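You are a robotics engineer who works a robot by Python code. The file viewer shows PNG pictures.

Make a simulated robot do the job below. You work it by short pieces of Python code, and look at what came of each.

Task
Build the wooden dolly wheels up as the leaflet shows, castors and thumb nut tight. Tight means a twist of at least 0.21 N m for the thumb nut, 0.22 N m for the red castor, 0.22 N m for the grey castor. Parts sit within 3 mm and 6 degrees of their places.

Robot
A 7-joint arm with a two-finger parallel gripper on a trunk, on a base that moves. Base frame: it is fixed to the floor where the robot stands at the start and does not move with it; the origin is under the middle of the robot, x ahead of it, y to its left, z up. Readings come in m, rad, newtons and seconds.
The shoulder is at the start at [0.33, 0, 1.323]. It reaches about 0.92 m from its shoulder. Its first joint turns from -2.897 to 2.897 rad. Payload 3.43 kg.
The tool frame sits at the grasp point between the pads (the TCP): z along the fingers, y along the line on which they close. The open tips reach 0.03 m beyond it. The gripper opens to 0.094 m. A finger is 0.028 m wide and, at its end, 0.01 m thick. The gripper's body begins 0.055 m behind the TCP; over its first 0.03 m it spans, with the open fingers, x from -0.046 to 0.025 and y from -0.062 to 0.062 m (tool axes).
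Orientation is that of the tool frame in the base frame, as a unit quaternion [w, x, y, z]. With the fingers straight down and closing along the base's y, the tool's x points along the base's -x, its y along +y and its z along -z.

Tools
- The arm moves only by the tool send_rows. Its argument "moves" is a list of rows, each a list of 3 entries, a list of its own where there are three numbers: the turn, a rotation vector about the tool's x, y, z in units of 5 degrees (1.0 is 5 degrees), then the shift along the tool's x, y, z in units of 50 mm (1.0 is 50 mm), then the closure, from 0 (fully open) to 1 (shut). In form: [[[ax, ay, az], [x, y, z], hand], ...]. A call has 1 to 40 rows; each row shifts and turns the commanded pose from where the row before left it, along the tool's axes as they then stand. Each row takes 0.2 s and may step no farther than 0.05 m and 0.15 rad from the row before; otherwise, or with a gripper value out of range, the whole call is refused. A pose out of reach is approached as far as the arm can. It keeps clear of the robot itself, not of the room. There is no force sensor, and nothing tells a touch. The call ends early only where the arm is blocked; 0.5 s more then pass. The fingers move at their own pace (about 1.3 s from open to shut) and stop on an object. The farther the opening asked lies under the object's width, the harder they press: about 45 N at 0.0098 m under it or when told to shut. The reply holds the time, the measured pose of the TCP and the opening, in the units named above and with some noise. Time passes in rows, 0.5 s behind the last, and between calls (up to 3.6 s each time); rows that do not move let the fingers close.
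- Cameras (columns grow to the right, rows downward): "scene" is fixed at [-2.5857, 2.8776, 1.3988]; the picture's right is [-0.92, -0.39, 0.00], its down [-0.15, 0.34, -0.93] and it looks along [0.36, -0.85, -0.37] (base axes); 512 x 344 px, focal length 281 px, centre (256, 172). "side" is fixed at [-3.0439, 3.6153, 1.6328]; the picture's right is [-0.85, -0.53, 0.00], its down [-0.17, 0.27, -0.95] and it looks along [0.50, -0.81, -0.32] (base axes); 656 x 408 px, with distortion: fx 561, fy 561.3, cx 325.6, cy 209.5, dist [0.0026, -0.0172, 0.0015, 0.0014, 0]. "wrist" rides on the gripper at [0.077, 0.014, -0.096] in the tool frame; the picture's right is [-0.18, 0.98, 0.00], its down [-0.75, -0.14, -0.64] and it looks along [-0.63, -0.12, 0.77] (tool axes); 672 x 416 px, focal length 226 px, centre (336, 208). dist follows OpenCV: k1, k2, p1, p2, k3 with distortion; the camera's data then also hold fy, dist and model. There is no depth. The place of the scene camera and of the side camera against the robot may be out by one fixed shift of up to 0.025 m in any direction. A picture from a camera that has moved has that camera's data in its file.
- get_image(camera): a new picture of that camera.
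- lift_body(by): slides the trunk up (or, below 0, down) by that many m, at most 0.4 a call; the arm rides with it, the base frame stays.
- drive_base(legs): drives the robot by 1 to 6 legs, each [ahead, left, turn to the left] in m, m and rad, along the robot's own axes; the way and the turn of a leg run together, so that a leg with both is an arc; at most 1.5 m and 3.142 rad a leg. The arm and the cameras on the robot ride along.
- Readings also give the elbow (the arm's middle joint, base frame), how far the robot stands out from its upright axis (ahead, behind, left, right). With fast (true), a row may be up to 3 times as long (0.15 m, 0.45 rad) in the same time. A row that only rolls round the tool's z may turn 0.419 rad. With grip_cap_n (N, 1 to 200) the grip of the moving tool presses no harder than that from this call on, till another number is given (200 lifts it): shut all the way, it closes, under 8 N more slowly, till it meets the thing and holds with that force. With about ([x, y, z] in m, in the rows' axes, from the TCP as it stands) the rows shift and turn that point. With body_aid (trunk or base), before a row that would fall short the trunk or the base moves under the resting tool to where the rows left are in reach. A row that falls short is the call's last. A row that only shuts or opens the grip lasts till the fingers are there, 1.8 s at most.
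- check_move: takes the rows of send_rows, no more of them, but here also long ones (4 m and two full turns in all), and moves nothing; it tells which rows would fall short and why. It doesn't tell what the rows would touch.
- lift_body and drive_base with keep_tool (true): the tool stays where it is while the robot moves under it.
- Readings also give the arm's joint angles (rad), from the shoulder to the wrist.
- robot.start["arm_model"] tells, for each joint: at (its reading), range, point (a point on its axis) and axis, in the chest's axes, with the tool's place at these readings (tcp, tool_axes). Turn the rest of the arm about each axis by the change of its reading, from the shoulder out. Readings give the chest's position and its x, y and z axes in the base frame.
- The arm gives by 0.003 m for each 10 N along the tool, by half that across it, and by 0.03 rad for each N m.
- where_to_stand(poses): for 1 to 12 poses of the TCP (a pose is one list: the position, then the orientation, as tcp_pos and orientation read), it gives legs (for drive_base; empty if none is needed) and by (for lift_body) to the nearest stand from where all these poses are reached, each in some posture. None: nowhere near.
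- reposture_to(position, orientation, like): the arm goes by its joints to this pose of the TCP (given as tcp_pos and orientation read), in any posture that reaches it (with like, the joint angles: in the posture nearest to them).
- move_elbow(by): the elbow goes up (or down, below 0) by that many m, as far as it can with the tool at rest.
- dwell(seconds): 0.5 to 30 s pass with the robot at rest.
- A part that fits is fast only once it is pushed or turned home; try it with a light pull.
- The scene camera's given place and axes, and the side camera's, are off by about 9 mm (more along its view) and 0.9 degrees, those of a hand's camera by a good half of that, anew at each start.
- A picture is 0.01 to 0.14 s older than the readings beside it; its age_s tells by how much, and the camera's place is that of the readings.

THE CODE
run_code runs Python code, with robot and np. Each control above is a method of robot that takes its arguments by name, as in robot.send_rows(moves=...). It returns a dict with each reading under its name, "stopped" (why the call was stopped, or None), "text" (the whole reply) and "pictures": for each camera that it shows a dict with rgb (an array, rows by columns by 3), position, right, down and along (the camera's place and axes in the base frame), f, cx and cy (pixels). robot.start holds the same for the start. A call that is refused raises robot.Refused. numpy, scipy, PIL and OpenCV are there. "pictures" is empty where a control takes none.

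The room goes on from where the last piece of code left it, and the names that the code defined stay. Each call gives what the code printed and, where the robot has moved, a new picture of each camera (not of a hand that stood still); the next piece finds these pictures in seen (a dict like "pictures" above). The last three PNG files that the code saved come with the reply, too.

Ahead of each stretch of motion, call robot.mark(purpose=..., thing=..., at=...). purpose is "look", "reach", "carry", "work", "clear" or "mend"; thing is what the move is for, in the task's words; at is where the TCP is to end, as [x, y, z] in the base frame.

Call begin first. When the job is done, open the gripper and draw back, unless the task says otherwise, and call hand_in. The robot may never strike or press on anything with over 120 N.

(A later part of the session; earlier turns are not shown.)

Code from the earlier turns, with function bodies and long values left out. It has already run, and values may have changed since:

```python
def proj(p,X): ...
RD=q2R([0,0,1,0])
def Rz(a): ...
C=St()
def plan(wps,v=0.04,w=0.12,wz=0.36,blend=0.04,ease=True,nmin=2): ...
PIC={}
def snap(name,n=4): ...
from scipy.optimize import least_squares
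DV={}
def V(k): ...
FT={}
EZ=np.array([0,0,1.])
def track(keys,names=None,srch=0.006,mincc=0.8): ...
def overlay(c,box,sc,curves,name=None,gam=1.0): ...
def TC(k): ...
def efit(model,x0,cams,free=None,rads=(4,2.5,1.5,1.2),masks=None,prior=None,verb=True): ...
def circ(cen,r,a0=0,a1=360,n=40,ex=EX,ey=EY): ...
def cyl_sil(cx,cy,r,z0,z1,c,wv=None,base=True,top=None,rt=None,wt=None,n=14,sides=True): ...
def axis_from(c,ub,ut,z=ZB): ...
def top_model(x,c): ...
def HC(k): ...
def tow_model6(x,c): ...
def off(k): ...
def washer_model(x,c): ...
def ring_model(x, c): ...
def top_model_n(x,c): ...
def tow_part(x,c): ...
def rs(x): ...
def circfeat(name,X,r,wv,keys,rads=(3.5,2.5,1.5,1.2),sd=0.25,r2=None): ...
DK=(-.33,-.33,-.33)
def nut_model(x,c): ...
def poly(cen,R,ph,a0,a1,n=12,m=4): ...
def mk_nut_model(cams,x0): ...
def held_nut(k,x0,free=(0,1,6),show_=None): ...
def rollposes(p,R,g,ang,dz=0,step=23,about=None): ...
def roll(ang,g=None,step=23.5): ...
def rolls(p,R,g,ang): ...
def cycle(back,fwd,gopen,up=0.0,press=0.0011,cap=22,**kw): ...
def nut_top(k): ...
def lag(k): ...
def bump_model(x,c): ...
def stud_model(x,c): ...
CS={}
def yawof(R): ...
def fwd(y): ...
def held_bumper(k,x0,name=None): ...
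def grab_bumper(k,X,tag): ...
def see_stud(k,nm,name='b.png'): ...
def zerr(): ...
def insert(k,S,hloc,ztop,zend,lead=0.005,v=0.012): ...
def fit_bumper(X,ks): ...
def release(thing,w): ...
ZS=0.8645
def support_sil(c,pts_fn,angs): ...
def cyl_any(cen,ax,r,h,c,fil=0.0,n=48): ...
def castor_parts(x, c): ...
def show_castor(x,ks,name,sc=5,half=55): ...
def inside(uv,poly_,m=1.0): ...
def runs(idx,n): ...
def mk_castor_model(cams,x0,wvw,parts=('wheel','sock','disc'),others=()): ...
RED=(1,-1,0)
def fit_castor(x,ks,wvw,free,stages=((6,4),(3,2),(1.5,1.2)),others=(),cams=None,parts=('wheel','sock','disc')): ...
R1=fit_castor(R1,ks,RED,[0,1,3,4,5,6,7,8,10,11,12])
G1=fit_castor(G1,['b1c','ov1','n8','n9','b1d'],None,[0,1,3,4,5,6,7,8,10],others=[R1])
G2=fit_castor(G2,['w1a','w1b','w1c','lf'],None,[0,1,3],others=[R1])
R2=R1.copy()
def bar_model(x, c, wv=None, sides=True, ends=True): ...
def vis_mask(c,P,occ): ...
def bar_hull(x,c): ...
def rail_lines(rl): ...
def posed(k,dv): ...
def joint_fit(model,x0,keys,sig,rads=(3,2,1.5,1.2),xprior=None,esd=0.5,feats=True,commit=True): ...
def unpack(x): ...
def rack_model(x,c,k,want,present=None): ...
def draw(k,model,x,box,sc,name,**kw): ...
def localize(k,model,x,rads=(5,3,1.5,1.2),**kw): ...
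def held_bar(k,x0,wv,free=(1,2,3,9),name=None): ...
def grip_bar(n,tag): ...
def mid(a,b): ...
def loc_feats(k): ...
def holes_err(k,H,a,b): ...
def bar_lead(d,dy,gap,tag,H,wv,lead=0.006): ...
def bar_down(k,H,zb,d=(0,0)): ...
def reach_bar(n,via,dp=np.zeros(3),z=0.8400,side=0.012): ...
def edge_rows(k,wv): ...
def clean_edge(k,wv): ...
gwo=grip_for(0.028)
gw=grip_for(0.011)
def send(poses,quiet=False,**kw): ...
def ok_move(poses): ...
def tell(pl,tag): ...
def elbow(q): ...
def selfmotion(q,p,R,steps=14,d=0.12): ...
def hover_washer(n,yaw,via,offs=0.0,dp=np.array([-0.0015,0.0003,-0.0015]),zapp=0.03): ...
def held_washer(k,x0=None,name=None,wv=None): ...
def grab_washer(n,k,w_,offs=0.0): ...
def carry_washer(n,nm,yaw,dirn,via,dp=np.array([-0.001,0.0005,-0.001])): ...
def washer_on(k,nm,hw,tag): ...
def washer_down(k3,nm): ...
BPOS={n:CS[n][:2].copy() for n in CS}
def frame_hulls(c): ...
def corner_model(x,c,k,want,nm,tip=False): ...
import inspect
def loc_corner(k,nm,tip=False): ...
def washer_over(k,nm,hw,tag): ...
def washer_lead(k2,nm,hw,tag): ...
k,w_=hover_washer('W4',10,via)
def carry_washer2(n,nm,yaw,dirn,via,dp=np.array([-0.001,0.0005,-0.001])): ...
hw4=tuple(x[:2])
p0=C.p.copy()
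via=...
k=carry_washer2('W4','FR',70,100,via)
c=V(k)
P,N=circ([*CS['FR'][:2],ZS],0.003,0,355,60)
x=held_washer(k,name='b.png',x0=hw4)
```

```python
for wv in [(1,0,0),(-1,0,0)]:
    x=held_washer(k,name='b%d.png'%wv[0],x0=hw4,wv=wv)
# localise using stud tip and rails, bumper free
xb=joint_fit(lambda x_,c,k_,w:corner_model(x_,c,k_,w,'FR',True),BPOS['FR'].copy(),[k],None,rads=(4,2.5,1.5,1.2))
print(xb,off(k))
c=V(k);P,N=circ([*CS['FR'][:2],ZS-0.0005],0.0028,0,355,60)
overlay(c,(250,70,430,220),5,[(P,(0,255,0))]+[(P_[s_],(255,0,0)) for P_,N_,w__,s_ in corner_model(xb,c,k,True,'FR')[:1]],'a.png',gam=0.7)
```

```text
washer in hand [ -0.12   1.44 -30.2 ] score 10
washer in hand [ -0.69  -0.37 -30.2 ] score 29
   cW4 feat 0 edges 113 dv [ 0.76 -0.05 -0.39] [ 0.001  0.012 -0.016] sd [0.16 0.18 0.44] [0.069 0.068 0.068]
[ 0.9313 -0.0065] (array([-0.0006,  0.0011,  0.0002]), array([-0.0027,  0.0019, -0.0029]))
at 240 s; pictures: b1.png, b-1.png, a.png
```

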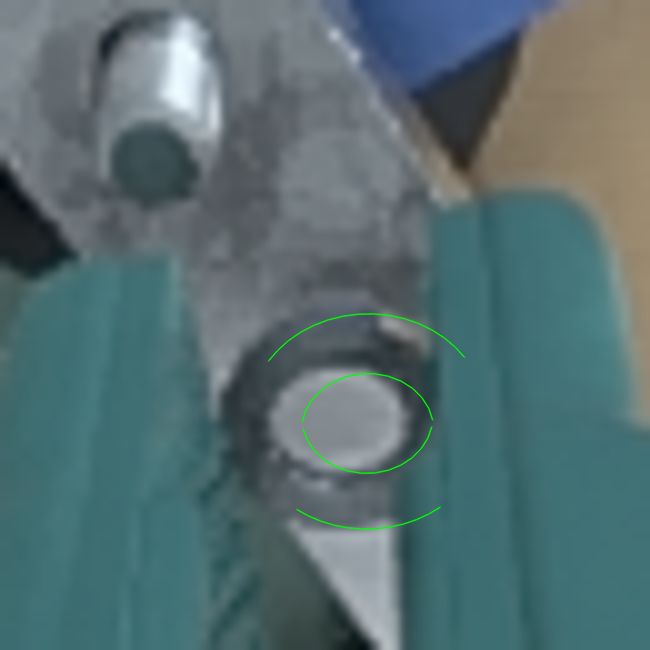

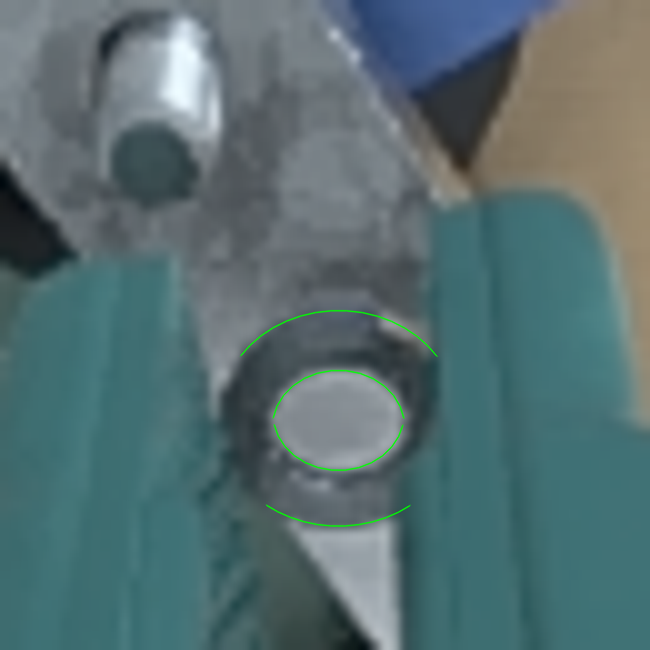

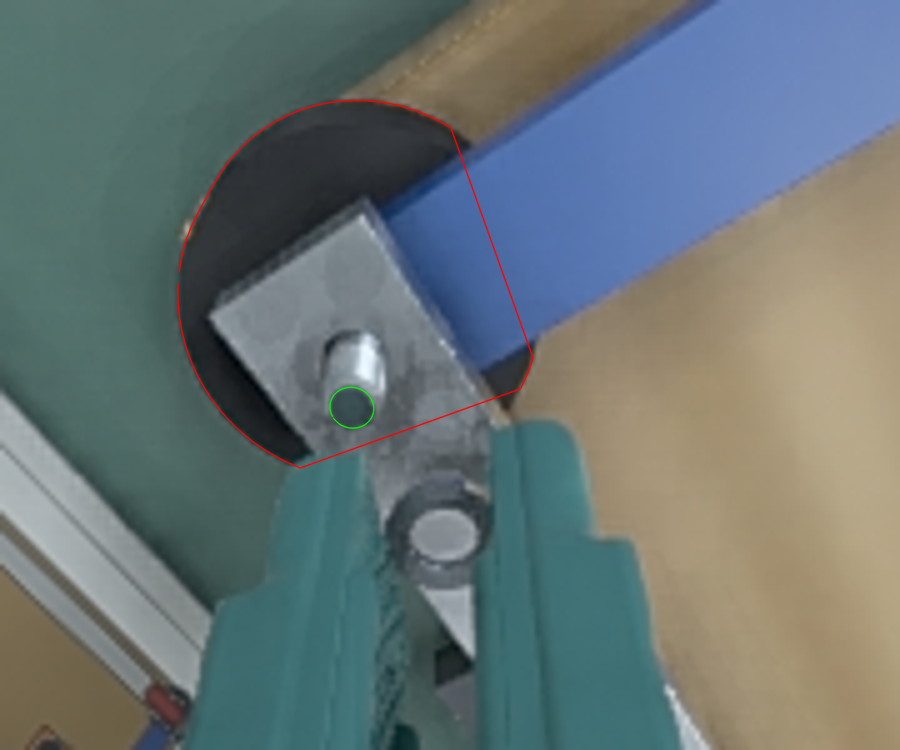

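```python
hw4=(-0.00065,-0.0004);BPOS['FR']=xb
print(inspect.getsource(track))
print(len(FT),[ (n,np.round(f['X'],3),len(f['obs'])) for n,f in list(FT.items())[:60]])
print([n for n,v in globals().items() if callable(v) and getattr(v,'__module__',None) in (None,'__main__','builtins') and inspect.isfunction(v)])
```

```text
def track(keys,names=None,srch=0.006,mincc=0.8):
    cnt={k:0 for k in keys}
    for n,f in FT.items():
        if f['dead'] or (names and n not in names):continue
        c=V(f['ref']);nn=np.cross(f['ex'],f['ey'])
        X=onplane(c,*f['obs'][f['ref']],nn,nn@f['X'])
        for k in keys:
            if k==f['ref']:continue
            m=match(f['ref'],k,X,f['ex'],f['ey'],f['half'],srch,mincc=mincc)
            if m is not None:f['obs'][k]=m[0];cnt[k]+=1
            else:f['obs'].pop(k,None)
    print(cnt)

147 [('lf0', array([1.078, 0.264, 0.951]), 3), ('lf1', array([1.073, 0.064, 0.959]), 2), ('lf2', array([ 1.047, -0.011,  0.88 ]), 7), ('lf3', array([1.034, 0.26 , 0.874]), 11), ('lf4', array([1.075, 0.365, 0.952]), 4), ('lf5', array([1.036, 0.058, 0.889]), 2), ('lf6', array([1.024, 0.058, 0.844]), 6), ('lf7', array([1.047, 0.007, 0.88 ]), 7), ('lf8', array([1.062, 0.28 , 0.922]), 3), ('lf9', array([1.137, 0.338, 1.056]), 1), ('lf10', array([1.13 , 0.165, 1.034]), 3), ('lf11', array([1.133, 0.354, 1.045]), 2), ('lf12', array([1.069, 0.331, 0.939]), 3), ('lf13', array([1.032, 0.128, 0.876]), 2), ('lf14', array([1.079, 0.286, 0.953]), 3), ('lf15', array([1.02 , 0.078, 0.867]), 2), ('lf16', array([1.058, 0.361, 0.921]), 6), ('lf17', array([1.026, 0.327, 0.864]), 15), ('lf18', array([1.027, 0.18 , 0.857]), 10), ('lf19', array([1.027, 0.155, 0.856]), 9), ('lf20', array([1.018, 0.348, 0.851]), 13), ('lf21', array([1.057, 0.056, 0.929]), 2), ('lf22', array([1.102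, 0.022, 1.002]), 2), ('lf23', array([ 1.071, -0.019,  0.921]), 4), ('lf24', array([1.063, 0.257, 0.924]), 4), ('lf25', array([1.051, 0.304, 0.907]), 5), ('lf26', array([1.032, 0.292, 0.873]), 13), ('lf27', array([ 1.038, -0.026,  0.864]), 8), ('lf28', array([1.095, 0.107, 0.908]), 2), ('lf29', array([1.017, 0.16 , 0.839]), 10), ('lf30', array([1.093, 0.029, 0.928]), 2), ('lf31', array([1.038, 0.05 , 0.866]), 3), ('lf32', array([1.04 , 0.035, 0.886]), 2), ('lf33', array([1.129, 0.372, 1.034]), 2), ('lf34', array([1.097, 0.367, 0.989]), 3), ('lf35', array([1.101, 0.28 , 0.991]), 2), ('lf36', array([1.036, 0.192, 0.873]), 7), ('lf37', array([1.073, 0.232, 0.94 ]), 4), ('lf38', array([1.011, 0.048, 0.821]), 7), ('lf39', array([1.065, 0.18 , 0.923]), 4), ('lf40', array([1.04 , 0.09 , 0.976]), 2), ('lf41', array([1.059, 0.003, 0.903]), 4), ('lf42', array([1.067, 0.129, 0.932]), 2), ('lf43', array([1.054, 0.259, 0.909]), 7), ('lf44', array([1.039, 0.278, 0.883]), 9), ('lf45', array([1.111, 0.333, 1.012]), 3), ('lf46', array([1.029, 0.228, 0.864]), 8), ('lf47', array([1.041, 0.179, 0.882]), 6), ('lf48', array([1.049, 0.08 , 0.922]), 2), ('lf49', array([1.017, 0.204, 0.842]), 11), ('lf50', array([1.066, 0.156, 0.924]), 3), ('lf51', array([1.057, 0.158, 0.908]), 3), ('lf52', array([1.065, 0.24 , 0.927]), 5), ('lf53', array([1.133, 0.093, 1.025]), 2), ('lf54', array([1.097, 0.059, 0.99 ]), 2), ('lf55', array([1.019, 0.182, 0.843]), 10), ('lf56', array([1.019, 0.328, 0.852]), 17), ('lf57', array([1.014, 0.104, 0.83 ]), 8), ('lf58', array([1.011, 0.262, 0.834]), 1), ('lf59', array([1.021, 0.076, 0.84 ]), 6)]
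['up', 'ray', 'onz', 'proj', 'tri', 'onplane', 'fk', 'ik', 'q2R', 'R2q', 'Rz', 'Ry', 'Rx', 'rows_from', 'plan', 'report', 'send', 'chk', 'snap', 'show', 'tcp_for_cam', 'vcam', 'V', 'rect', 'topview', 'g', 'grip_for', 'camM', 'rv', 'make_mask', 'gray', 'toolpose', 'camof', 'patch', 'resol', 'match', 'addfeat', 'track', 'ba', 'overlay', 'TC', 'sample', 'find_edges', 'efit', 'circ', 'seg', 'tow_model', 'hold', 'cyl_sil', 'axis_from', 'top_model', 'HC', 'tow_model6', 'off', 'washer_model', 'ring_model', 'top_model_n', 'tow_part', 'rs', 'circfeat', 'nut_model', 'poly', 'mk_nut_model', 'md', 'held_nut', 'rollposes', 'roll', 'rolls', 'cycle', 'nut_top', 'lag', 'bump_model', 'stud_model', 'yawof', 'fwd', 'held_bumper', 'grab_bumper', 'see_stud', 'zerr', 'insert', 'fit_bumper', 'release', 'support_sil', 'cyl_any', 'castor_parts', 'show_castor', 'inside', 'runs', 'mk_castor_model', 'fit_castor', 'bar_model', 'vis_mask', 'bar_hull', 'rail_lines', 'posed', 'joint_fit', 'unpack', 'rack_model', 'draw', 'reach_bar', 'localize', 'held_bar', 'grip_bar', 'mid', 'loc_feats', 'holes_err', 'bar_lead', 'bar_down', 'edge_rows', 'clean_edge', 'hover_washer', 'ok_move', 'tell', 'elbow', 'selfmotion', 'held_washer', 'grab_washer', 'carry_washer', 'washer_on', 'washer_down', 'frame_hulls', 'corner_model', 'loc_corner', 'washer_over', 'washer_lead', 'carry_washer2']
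at 240 s; pictures: none, as the robot has not moved
```

```python
track([k],srch=0.004)
xb=joint_fit(lambda x_,c,k_,w:corner_model(x_,c,k_,w,'FR',False),BPOS['FR'].copy(),[k],None,rads=(4,2.5,1.5,1.2))
print(xb,off(k));BPOS['FR']=xb
def stud_tip(k,nm,z=None):
    z=ZS-0.0005 if z is None else z
    md=lambda x,c:[circ([x[0],x[1],z],x[2],0,355,40)+(DK,)]
    x=efit(md,[*CS[nm][:2],0.0028],[V(k)],free=[0,1],rads=(2.5,1.5),verb=False)
    x=efit(md,x,[V(k)],rads=(1.2,1),verb=False);print('tip',nm,np.round(x*1000,2),'d',np.round((x[:2]-CS[nm][:2])*1000,2));return x
xs=stud_tip(k,'FR')
```

```text
{'cW4': 33}
   cW4 feat 33 edges 53 dv [-0.35 -0.25  0.19] [ 0.021 -0.035  0.03 ] sd [0.12 0.05 0.05] [0.036 0.043 0.021]
[ 0.931  -0.0067] (array([-0.001 ,  0.0008,  0.0004]), array([-0.0023,  0.0013, -0.0023]))
tip FR [930.12  -6.37   2.87] d [-0.27 -0.16]
at 240 s; pictures: none, as the robot has not moved
```

```python
CS['FR'][:2]=xs[:2]
def loc_corner(k,nm,tip=False):
    track([k],srch=0.004)
    if nm in('NL','FL'):
        circfeat('NH',None,0.0043,DK,[k]);circfeat('TH',None,0.0105,(-1,0,0.5),[k]);loc_feats(k)
    else:
        joint_fit(lambda x,c,k_,w:corner_model(BPOS[nm],c,k_,w,nm,tip),np.zeros(0),[k],None,rads=(4,2.5,1.5,1.2))
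k2=washer_over(k,'FR',hw4,'oW4')
P,N=circ([*CS['FR'][:2],ZS-0.0005],0.0028,0,355,60)
overlay(V(k2),(290,110,390,210),8,[(P,(0,255,0))],'a.png',gam=0.7)
```

```text
shift [  2.9022 -18.3592] gap 6.354661861126876
{'oW41': 30}
   oW41 feat 30 edges 56 dv [-0.5  -0.16  0.14] [-0.078 -0.076  0.028] sd [0.1  0.07 0.09] [0.039 0.045 0.018]
shift [-0.1727 -0.2681] gap 1.8538244411994143
at 241 s; pictures: scene, wrist, side, a.png
```

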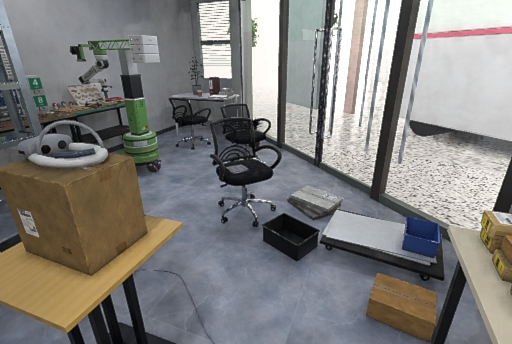

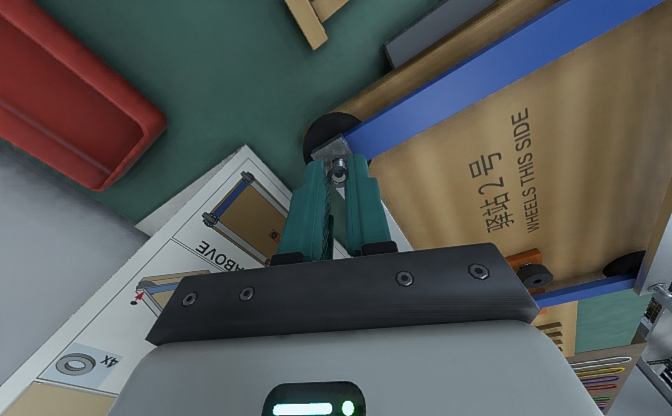

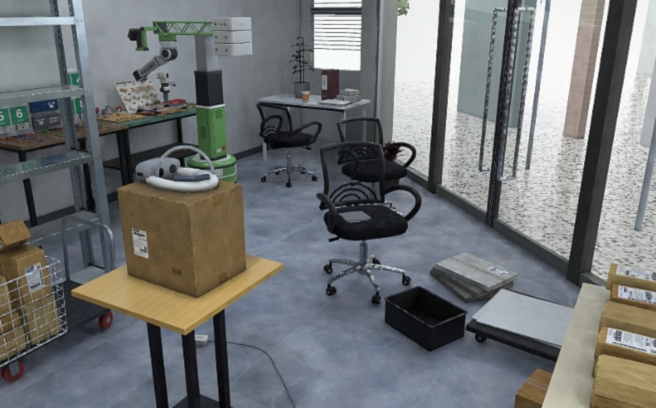

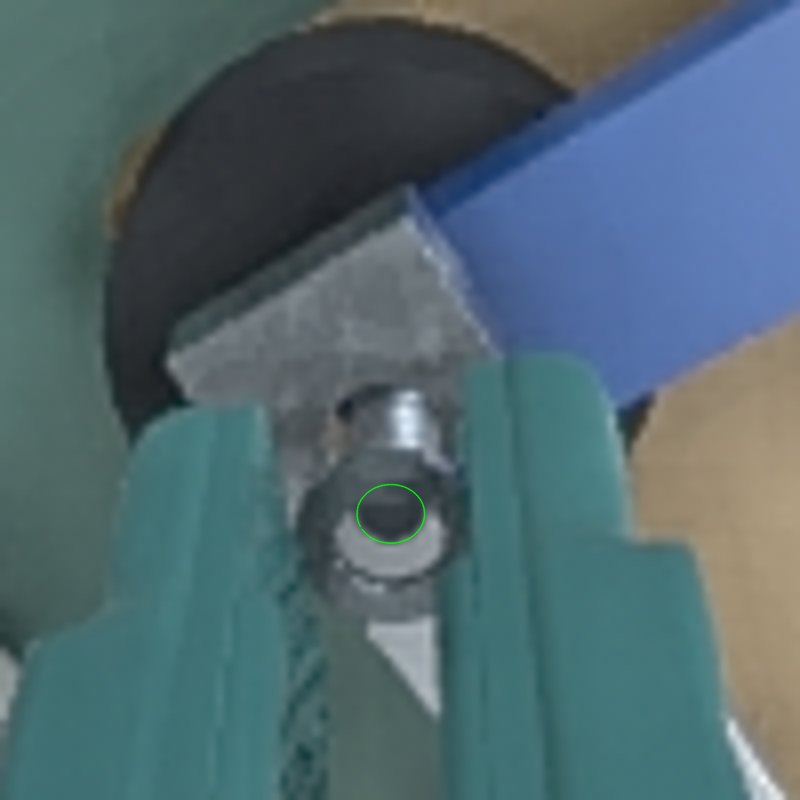

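```python
k3=washer_lead(k2,'FR',hw4,'oW4');print(k3)
if k3:washer_down(k3,'FR')
print(C.p,C.last['joint angles'],C.last['elbow'])
```

```text
{'oW42': 27}
   oW42 feat 27 edges 55 dv [0.37 0.25 0.04] [-0.014 -0.061 -0.017] sd [0.09 0.07 0.08] [0.04  0.045 0.017]
after lead: off [-0.1538 -0.1606] gap -3.761138078174242 give -0.2614599301354881
oW42
[ 0.9308 -0.0066  0.8818] [-0.262, 1.019, 1.602, 1.499, -1.025, -1.504, -2.485] [0.8623, 0.3147, 1.1302]
at 244 s; pictures: scene, wrist, side, a.png, b.png
```

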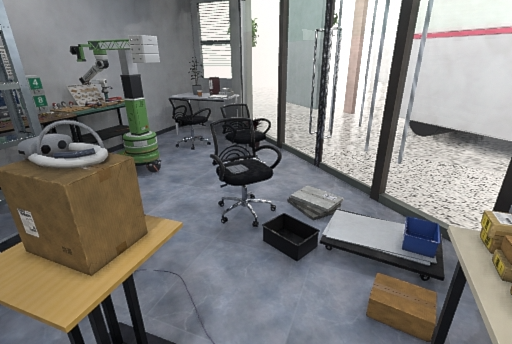

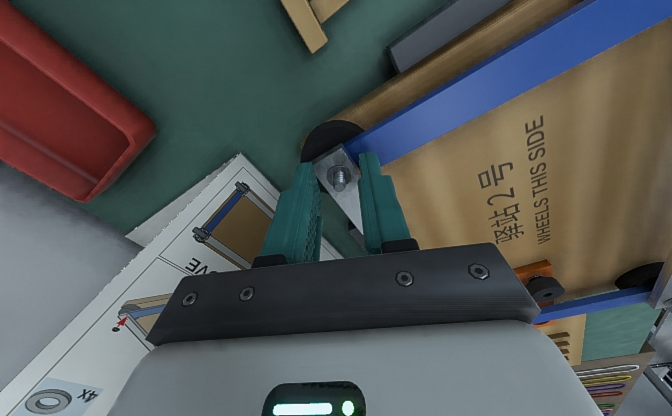

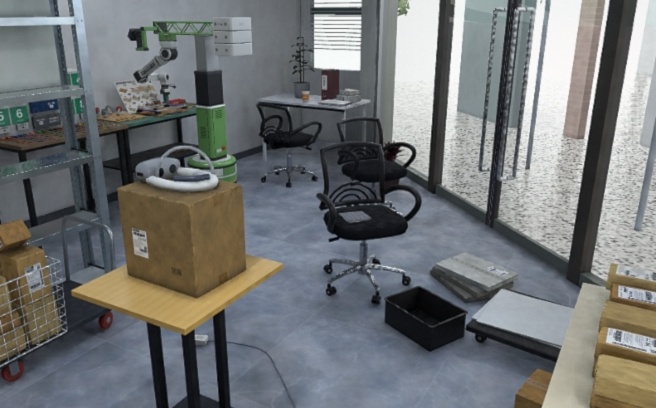

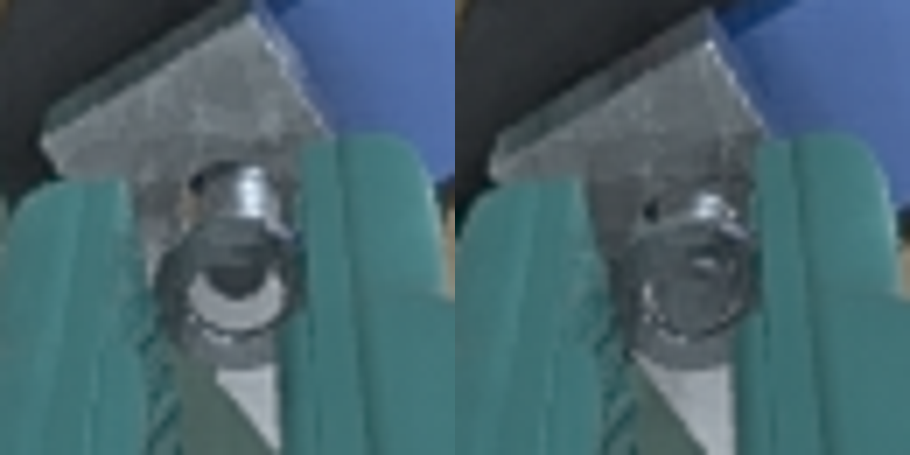

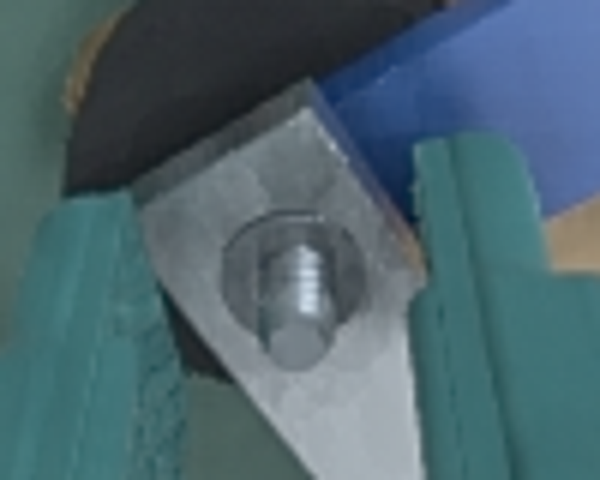

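```python
p0=C.p.copy()
robot.mark(purpose='clear',thing='washer',at=[p0[0],p0[1],0.91])
via=[(p0+[0,0,0.028],C.R,gwo,0.03),(np.array([0.935,0.10,0.935]),Rz(78)@RD,gwo),(np.array([0.96,0.40,0.95]),Rz(108)@RD,gwo),(np.array([0.998,0.55,0.945]),Rz(118)@RD,gwo)]
k,w_=hover_washer('W5',118,via,zapp=0.07)
print(C.last['joint angles'])
```

```text
t 248.5 stop None tcp [1.0113 0.5814 0.8485] err mm [ 0.6 -0.6 -1.5] rot err deg [ 0.16  0.04 -0.01] w 0.0284
   q [-1.227, 1.093, 1.587, 1.031, -1.157, -1.319, -1.918] chest [0.5497, 0.2701, 1.322]
elbow [0.6968, 0.5668, 1.1519]
{'hW5': 0}
   hW5 feat 0 edges 0 dv [0. 0. 0.] [0. 0. 0.] sd [1. 1. 1.] [0.069 0.069 0.069]
(array([-0.0008,  0.0004, -0.0001]), array([ 0.0018,  0.0017, -0.0037]))
  fit n 60 med res 0.065
washer [1.0086 0.582  0.8091 0.0081 0.0043] in hand frame [  0.2064   1.3665 -40.7754]
[-1.227, 1.093, 1.587, 1.031, -1.157, -1.319, -1.918]
at 249 s; pictures: scene, wrist, side, a.png
```

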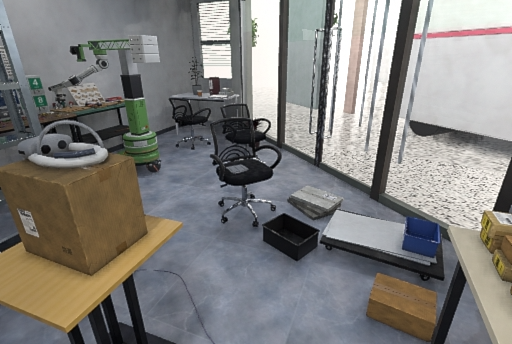

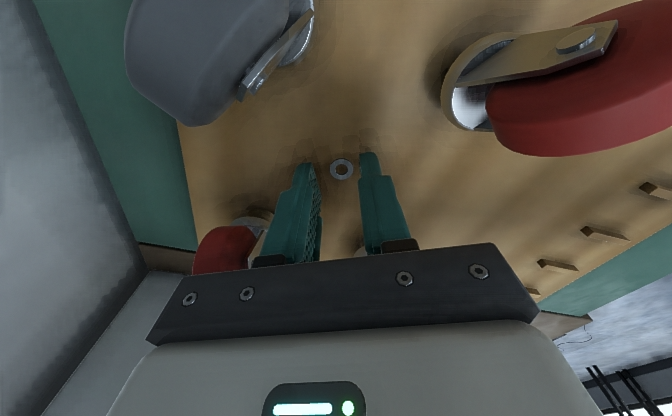

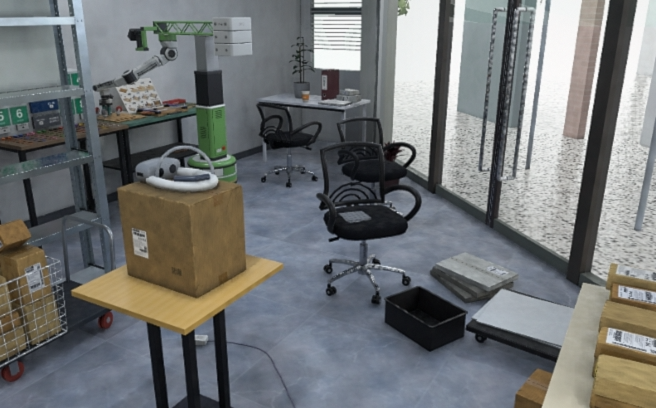

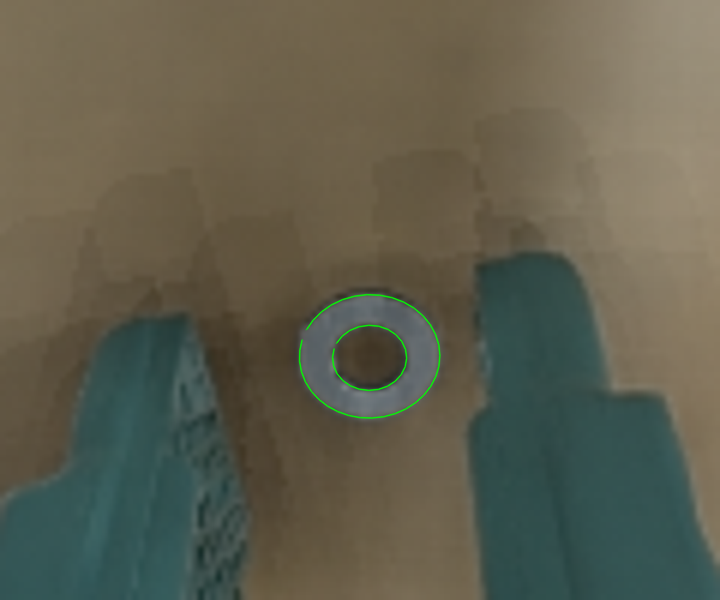

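```python
print(w_[3]*1000,w_[4]*1000)
DV[k]=np.array([0,0,-0.0007,0,0,0.]);w_=efit(washer_model,w_,[V(k)],free=[0,1,3,4],rads=(2.5,1.5,1));print(w_*1000)
print(grab_washer('W5',k,w_))
x=held_washer('gW5',name='a.png')
```

```text
8.081990027762622 4.26797017939129
  fit n 60 med res 0.065
[1008.6816  581.6549  809.1       8.0407    4.2461]
t 250.3 stop None tcp [1.0097 0.581  0.8385] err mm [ 0.3 -0.1  0.9] rot err deg [ 0.1  -0.06 -0.01] w 0.0142
   q [-1.223, 1.091, 1.613, 1.014, -1.173, -1.292, -1.915] chest [0.5506, 0.2704, 1.3204]
0.0142
washer in hand [ -0.1   -0.11 -30.2 ] score 33
at 250 s; pictures: scene, wrist, side, a.png
```

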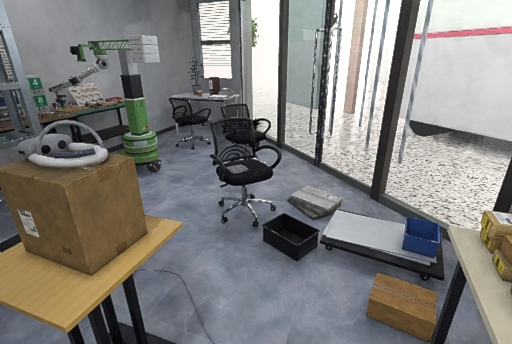

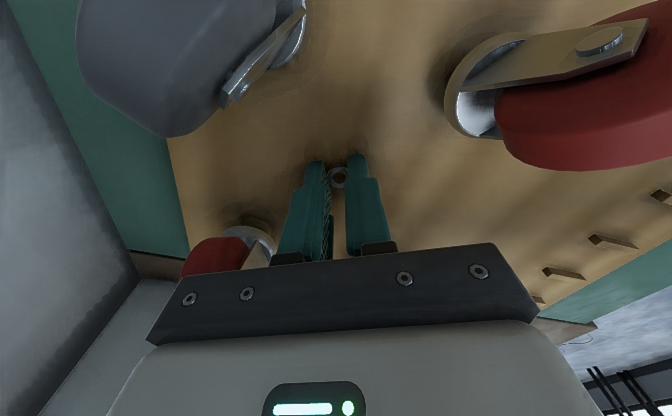

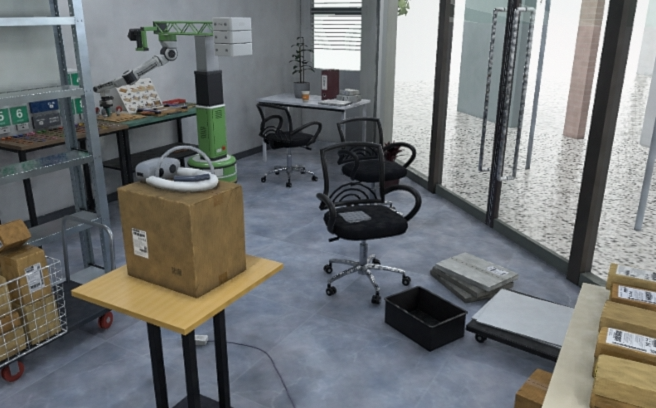

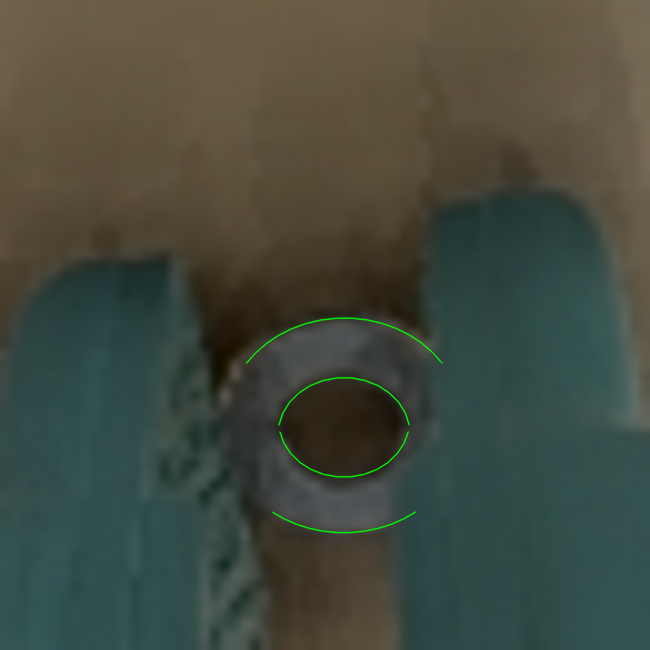

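```python
hw5=tuple(x[:2]);p0=C.p.copy()
via=[(p0+[0,0,0.095],C.R,gw,0.035),(np.array([0.985,0.50,0.945]),Rz(110)@RD,gw),(np.array([0.945,0.41,0.93]),Rz(100)@RD,gw)]
k=carry_washer2('W5','FL',95,80,via)
loc_corner(k,'FL');print(off(k));xs=stud_tip(k,'FL')
c=V(k);P,N=circ([*xs[:2],ZS-0.0005],xs[2],0,355,60)
overlay(c,(250,70,430,220),5,[(P,(0,255,0))],'a.png',gam=0.7)
x=held_washer(k,name='b.png',x0=hw5,wv=(-1,0,0))
```

```text
t 253.2 stop None tcp [0.9259 0.3319 0.9016] err mm [0.1 0.  0.1] rot err deg [-0.15 -0.17  0.03] w 0.0142
   q [-1.229, 1.096, 1.789, 1.852, -1.054, -1.511, -2.349] chest [0.5507, 0.2703, 1.3208]
elbow [0.694, 0.5645, 1.143]
{'cW5': 28}
   TH cW5 [812.2 360.5  10.7] 1.0 
   cW5 feat 29 edges 0 dv [-0.97 -0.27  0.75] [0.025 0.088 0.026] sd [0.05 0.07 0.06] [0.033 0.035 0.029]
(array([-0.0011,  0.0012,  0.0007]), array([-0.0003, -0.0004, -0.0013]))
tip FL [921.38 313.78   2.85] d [-0.08  0.12]
washer in hand [ -0.58  -0.15 -30.2 ] score 24
at 253 s; pictures: scene, wrist, side, a.png, b.png
```

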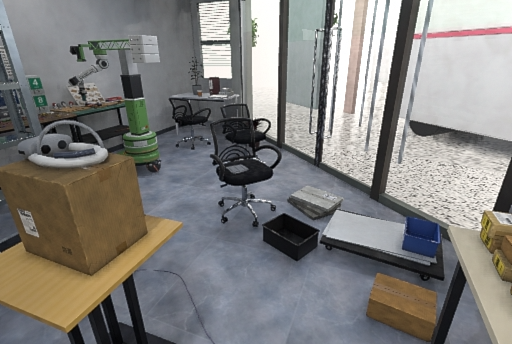

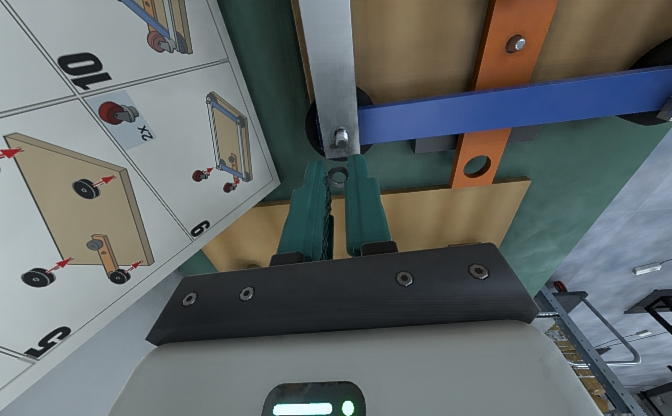

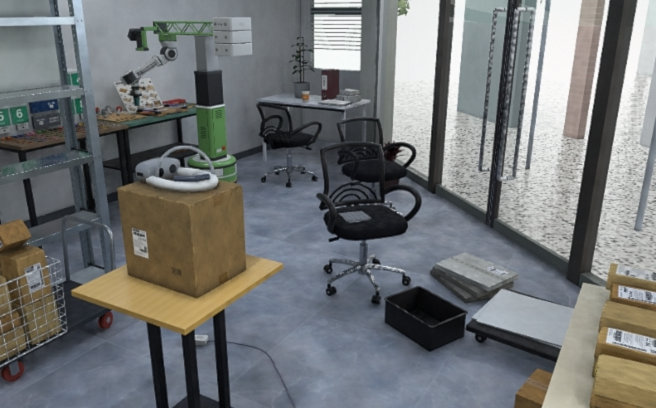

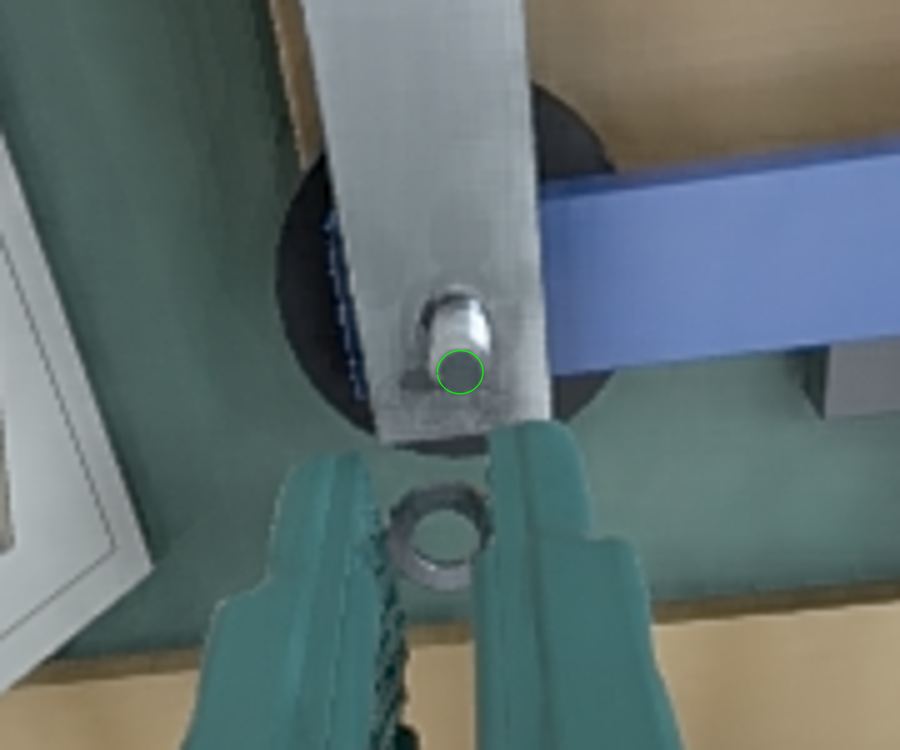

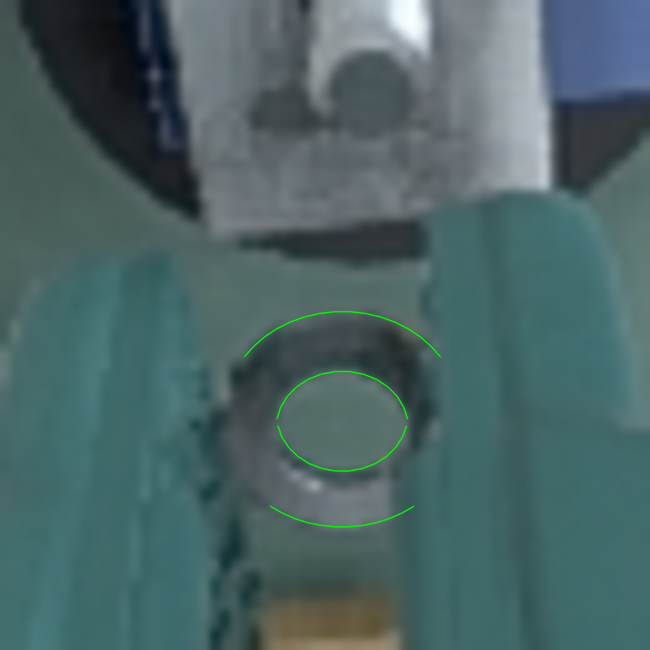

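```python
hw5=(-0.0003,-0.00015)
k2=washer_over(k,'FL',hw5,'oW5')
k3=washer_lead(k2,'FL',hw5,'oW5');print(k3)
if k3:washer_down(k3,'FL')
print(C.p,C.last['joint angles'],C.last['elbow'])
```

```text
shift [ -3.412  -19.1207] gap 6.713897231204635
{'oW51': 29}
   TH oW51 [811.1 361.2  10.7] 1.0 
   oW51 feat 30 edges 0 dv [-0.6  -0.39 -0.02] [ 0.026  0.02  -0.002] sd [0.05 0.07 0.06] [0.033 0.031 0.031]
shift [-0.4052  0.4558] gap 1.9898485823852674
{'oW52': 26}
   TH oW52 [810.8 362.   10.7] 1.0 
   oW52 feat 27 edges 0 dv [-0.68 -0.98 -0.48] [-0.012  0.033 -0.062] sd [0.06 0.07 0.06] [0.037 0.038 0.032]
after lead: off [ 0.0052 -0.547 ] gap -3.707962479682303 give -0.2078572242244503
oW52
[0.9219 0.3132 0.8812] [-1.204, 1.049, 1.812, 1.836, -1.007, -1.499, -2.374] [0.6965, 0.5536, 1.1324]
at 258 s; pictures: scene, wrist, side, a.png, b.png
```

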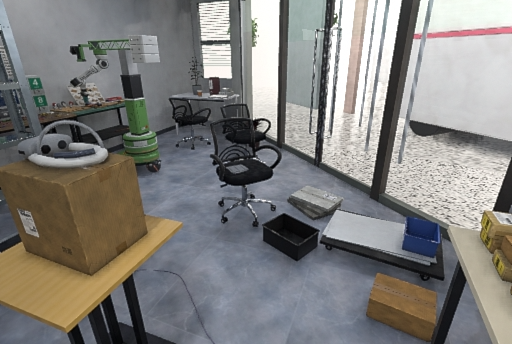

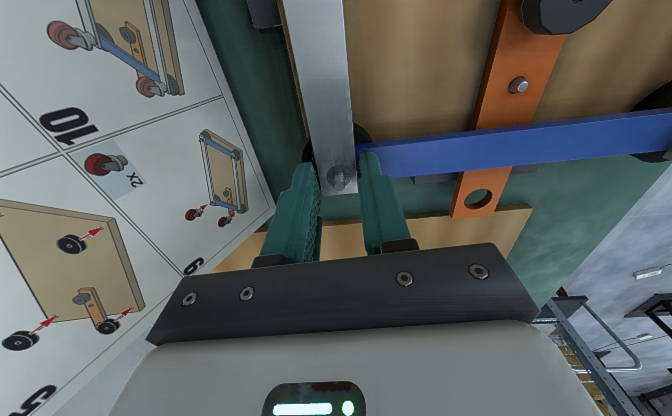

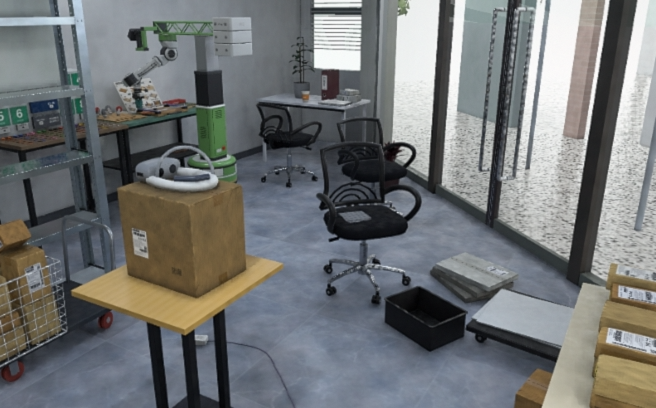

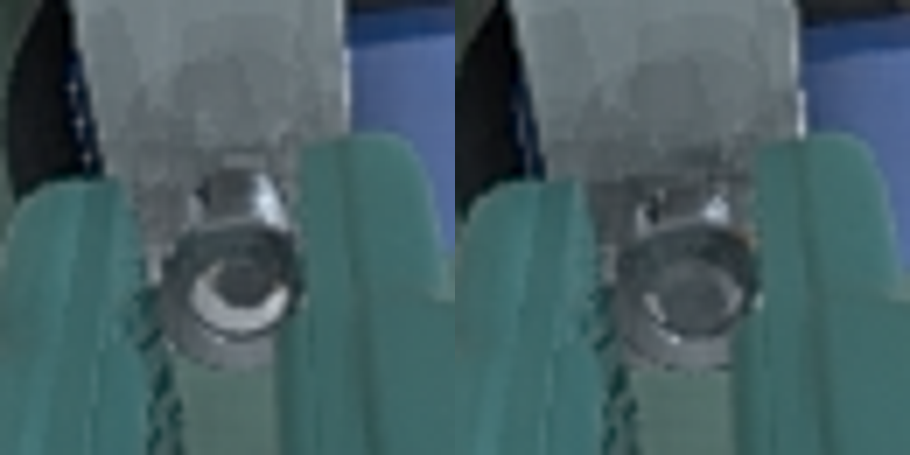

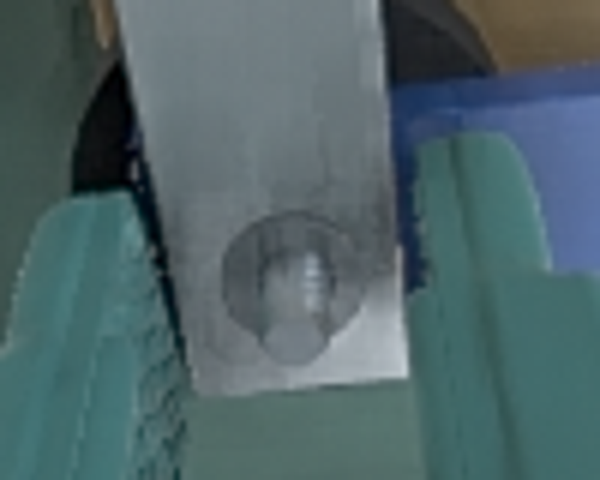

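```python
print(R1,R2,G1,G2)
overlay(V('hW4'),(60,200,240,350),6,[],'a.png',gam=0.6)
overlay(V('hW5'),(420,0,672,180),4,[],'b.png',gam=0.6)
overlay(V('cW5'),(70,70,280,220),5,[],'c.png',gam=0.8)
```

```text
[0.9617 0.5101 0.8075 4.1185 0.0123 0.0559 0.0245 0.0085 0.0122 0.02   0.0187 0.0172 0.0288] [1.0578 0.6485 0.8075 5.0527 0.0123 0.0559 0.0245 0.0085 0.0122 0.02   0.0187 0.0172 0.0288] [0.9577 0.6455 0.8075 1.8675 0.0121 0.0547 0.025  0.0089 0.0118 0.02   0.0192 0.0172 0.0288] [1.0619 0.513  0.8075 1.0648 0.0121 0.0547 0.025  0.0089 0.0118 0.02   0.0192 0.0172 0.0288]
at 258 s; pictures: a.png, b.png, c.png
```

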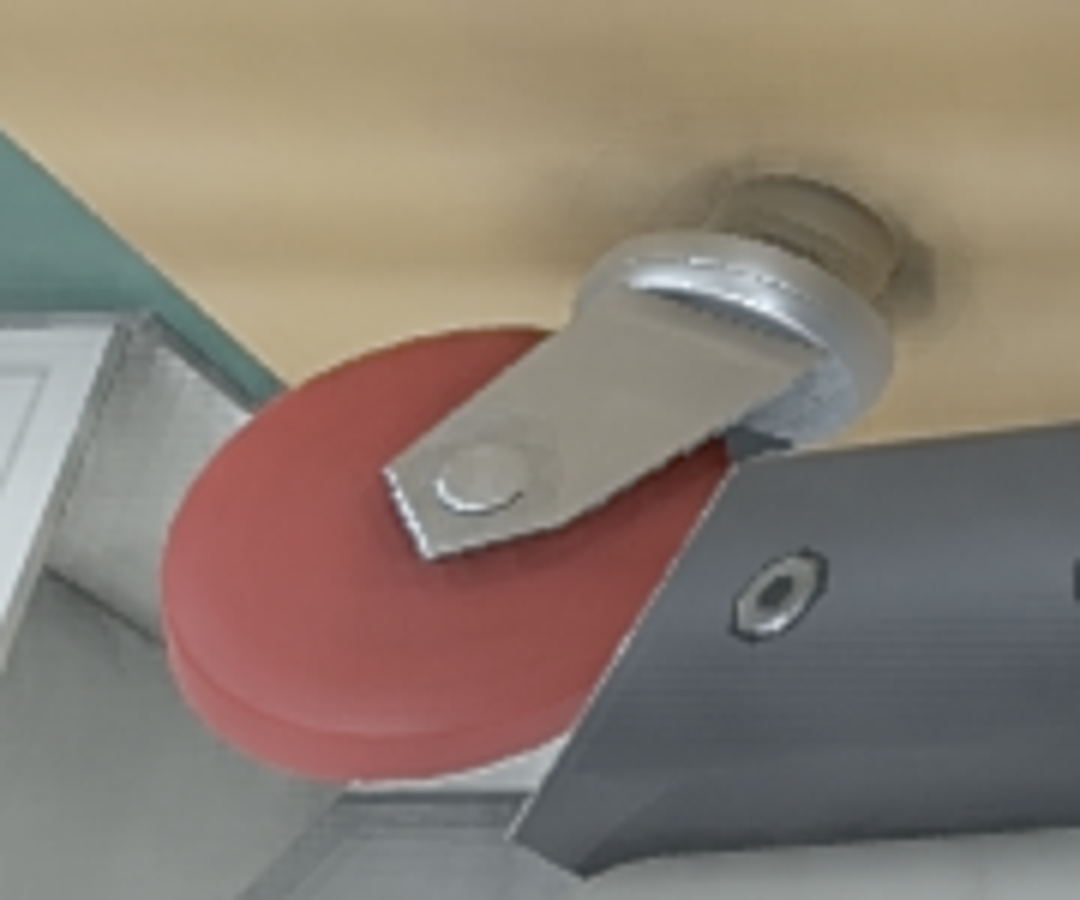

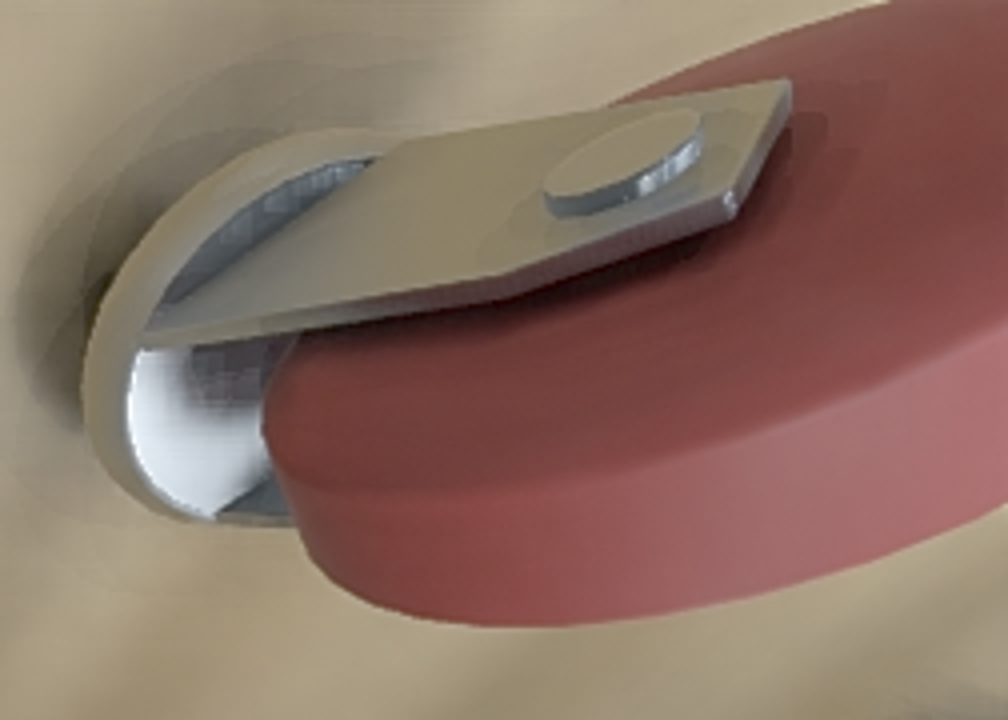

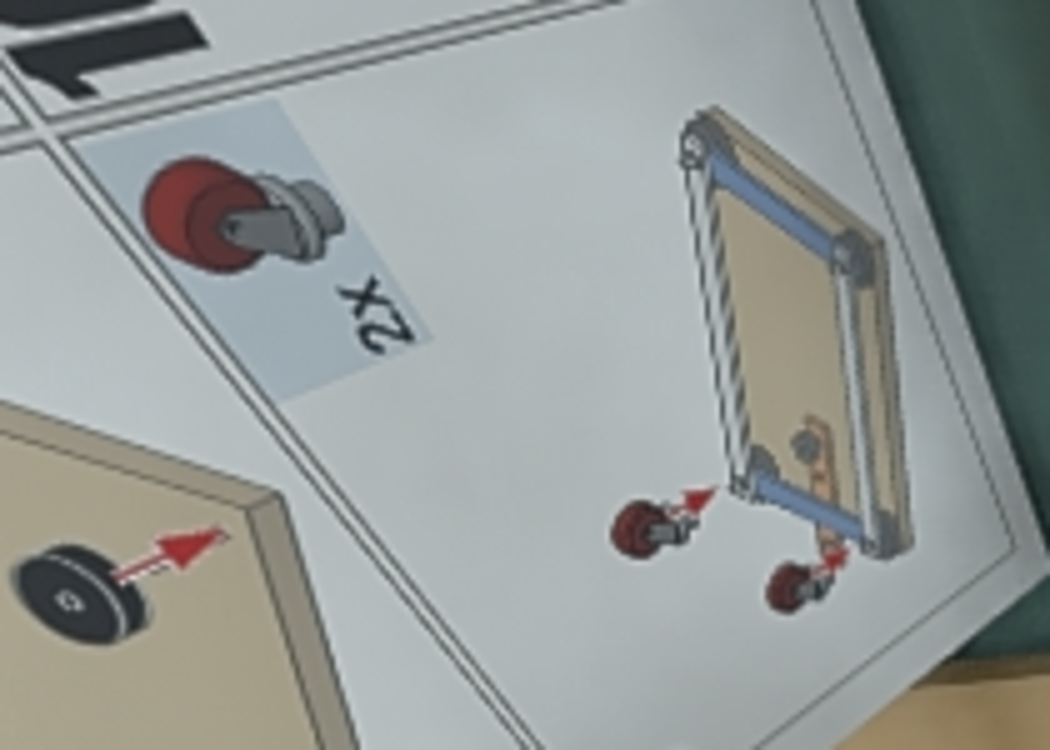

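```python
ks=['hW4','gW4','hW5','gW5']
for k_ in ks:print(k_,np.round(off(k_)[0]*1000,1))
R1n=fit_castor(R1.copy(),ks,RED,[0,1,3,4,5,6,7])
print(R1n,np.degrees(R1n[3]))
show_castor(R1n,['hW4','hW5'],'a.png',sc=3,half=110)
def solve_sym(pa,pb,X):
    o=X[:3];f=fwd(np.degrees(X[3]));l=np.cross(EZ,f)
    def res(v):return np.r_[proj(V('hW4'),o+f*v[0]-l*v[1]+EZ*v[2])-pa,proj(V('hW5'),o+f*v[0]+l*v[1]+EZ*v[2])-pb]
    s=least_squares(res,[0.012,0.012,0.055],x_scale=1e-3);print(np.round(s.x*1000,1),np.round(s.fun,1))
solve_sym((124.2,278.3),(616.3,20),R1n);solve_sym((131.7,292.8),(601.7,48.7),R1n);solve_sym((140.7,279.3),(575.5,38.7),R1n)
```

```text
hW4 [-1.5  1.9  0.7]
gW4 [-0.3  2.2  3.9]
hW5 [-0.8  0.4 -0.8]
gW5 [-0.4  1.6  2.3]
  fit n 203 med res 0.362
[0.9627 0.5097 0.8075 4.0914 0.0122 0.0559 0.0248 0.0087 0.0122 0.02   0.0187 0.0172 0.0288] 234.41860838461702
[21.4 13.2 56.1] [ 0.3 -0.1  0.1  0. ]
[13.  12.2 63.2] [-0.6  0.1 -0.2 -0. ]
[13.3 14.1 54.3] [-0.5  0.  -0.2 -0. ]
at 258 s; pictures: a.png
```

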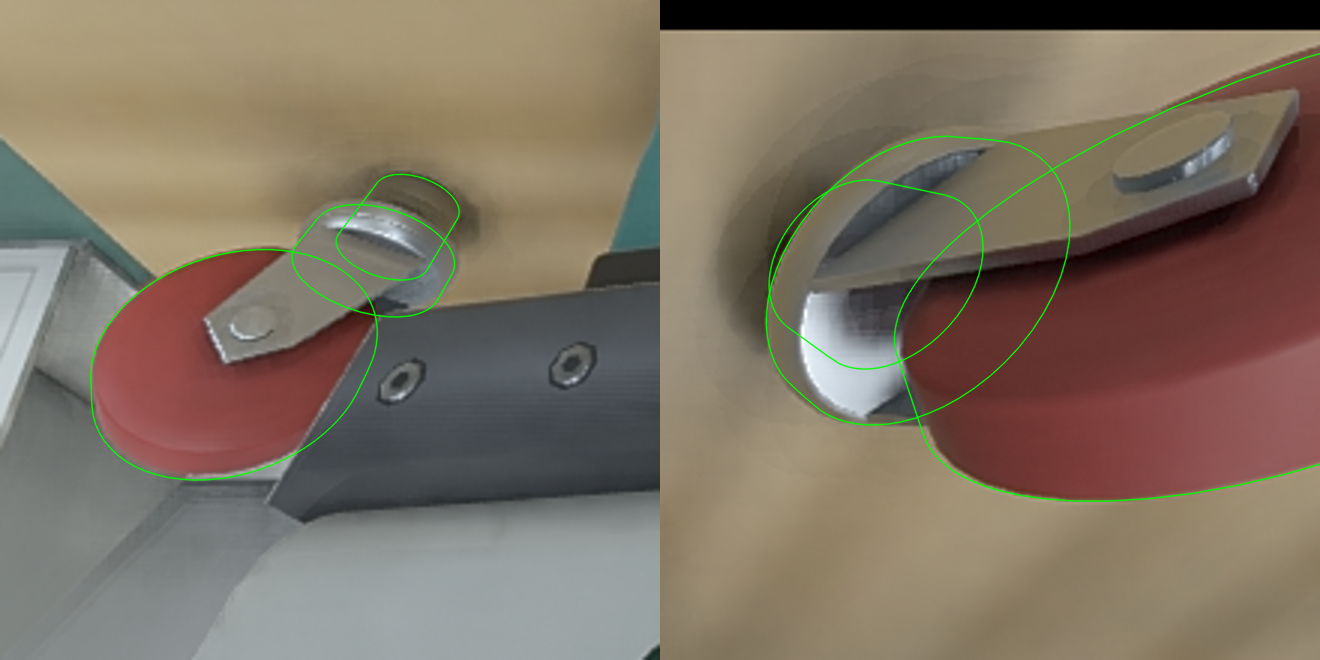

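```python
am=robot.start['arm_model']
print([ (j['range']) for j in (am['joints'] if 'joints' in am else am)] if not isinstance(am,str) else am)
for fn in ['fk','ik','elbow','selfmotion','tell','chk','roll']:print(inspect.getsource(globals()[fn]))
for k_ in PIC:
    if k_.startswith('n') or 'nut' in k_.lower() or k_.startswith('t'):
        p=PIC[k_];print(k_,np.round(p['cp'],3),round(yawof(p['cR'])),p['q'])
```

```text
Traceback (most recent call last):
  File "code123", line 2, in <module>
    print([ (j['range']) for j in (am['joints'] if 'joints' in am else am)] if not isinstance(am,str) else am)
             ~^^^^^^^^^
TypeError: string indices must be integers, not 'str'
at 258 s; pictures: none, as the robot has not moved
```

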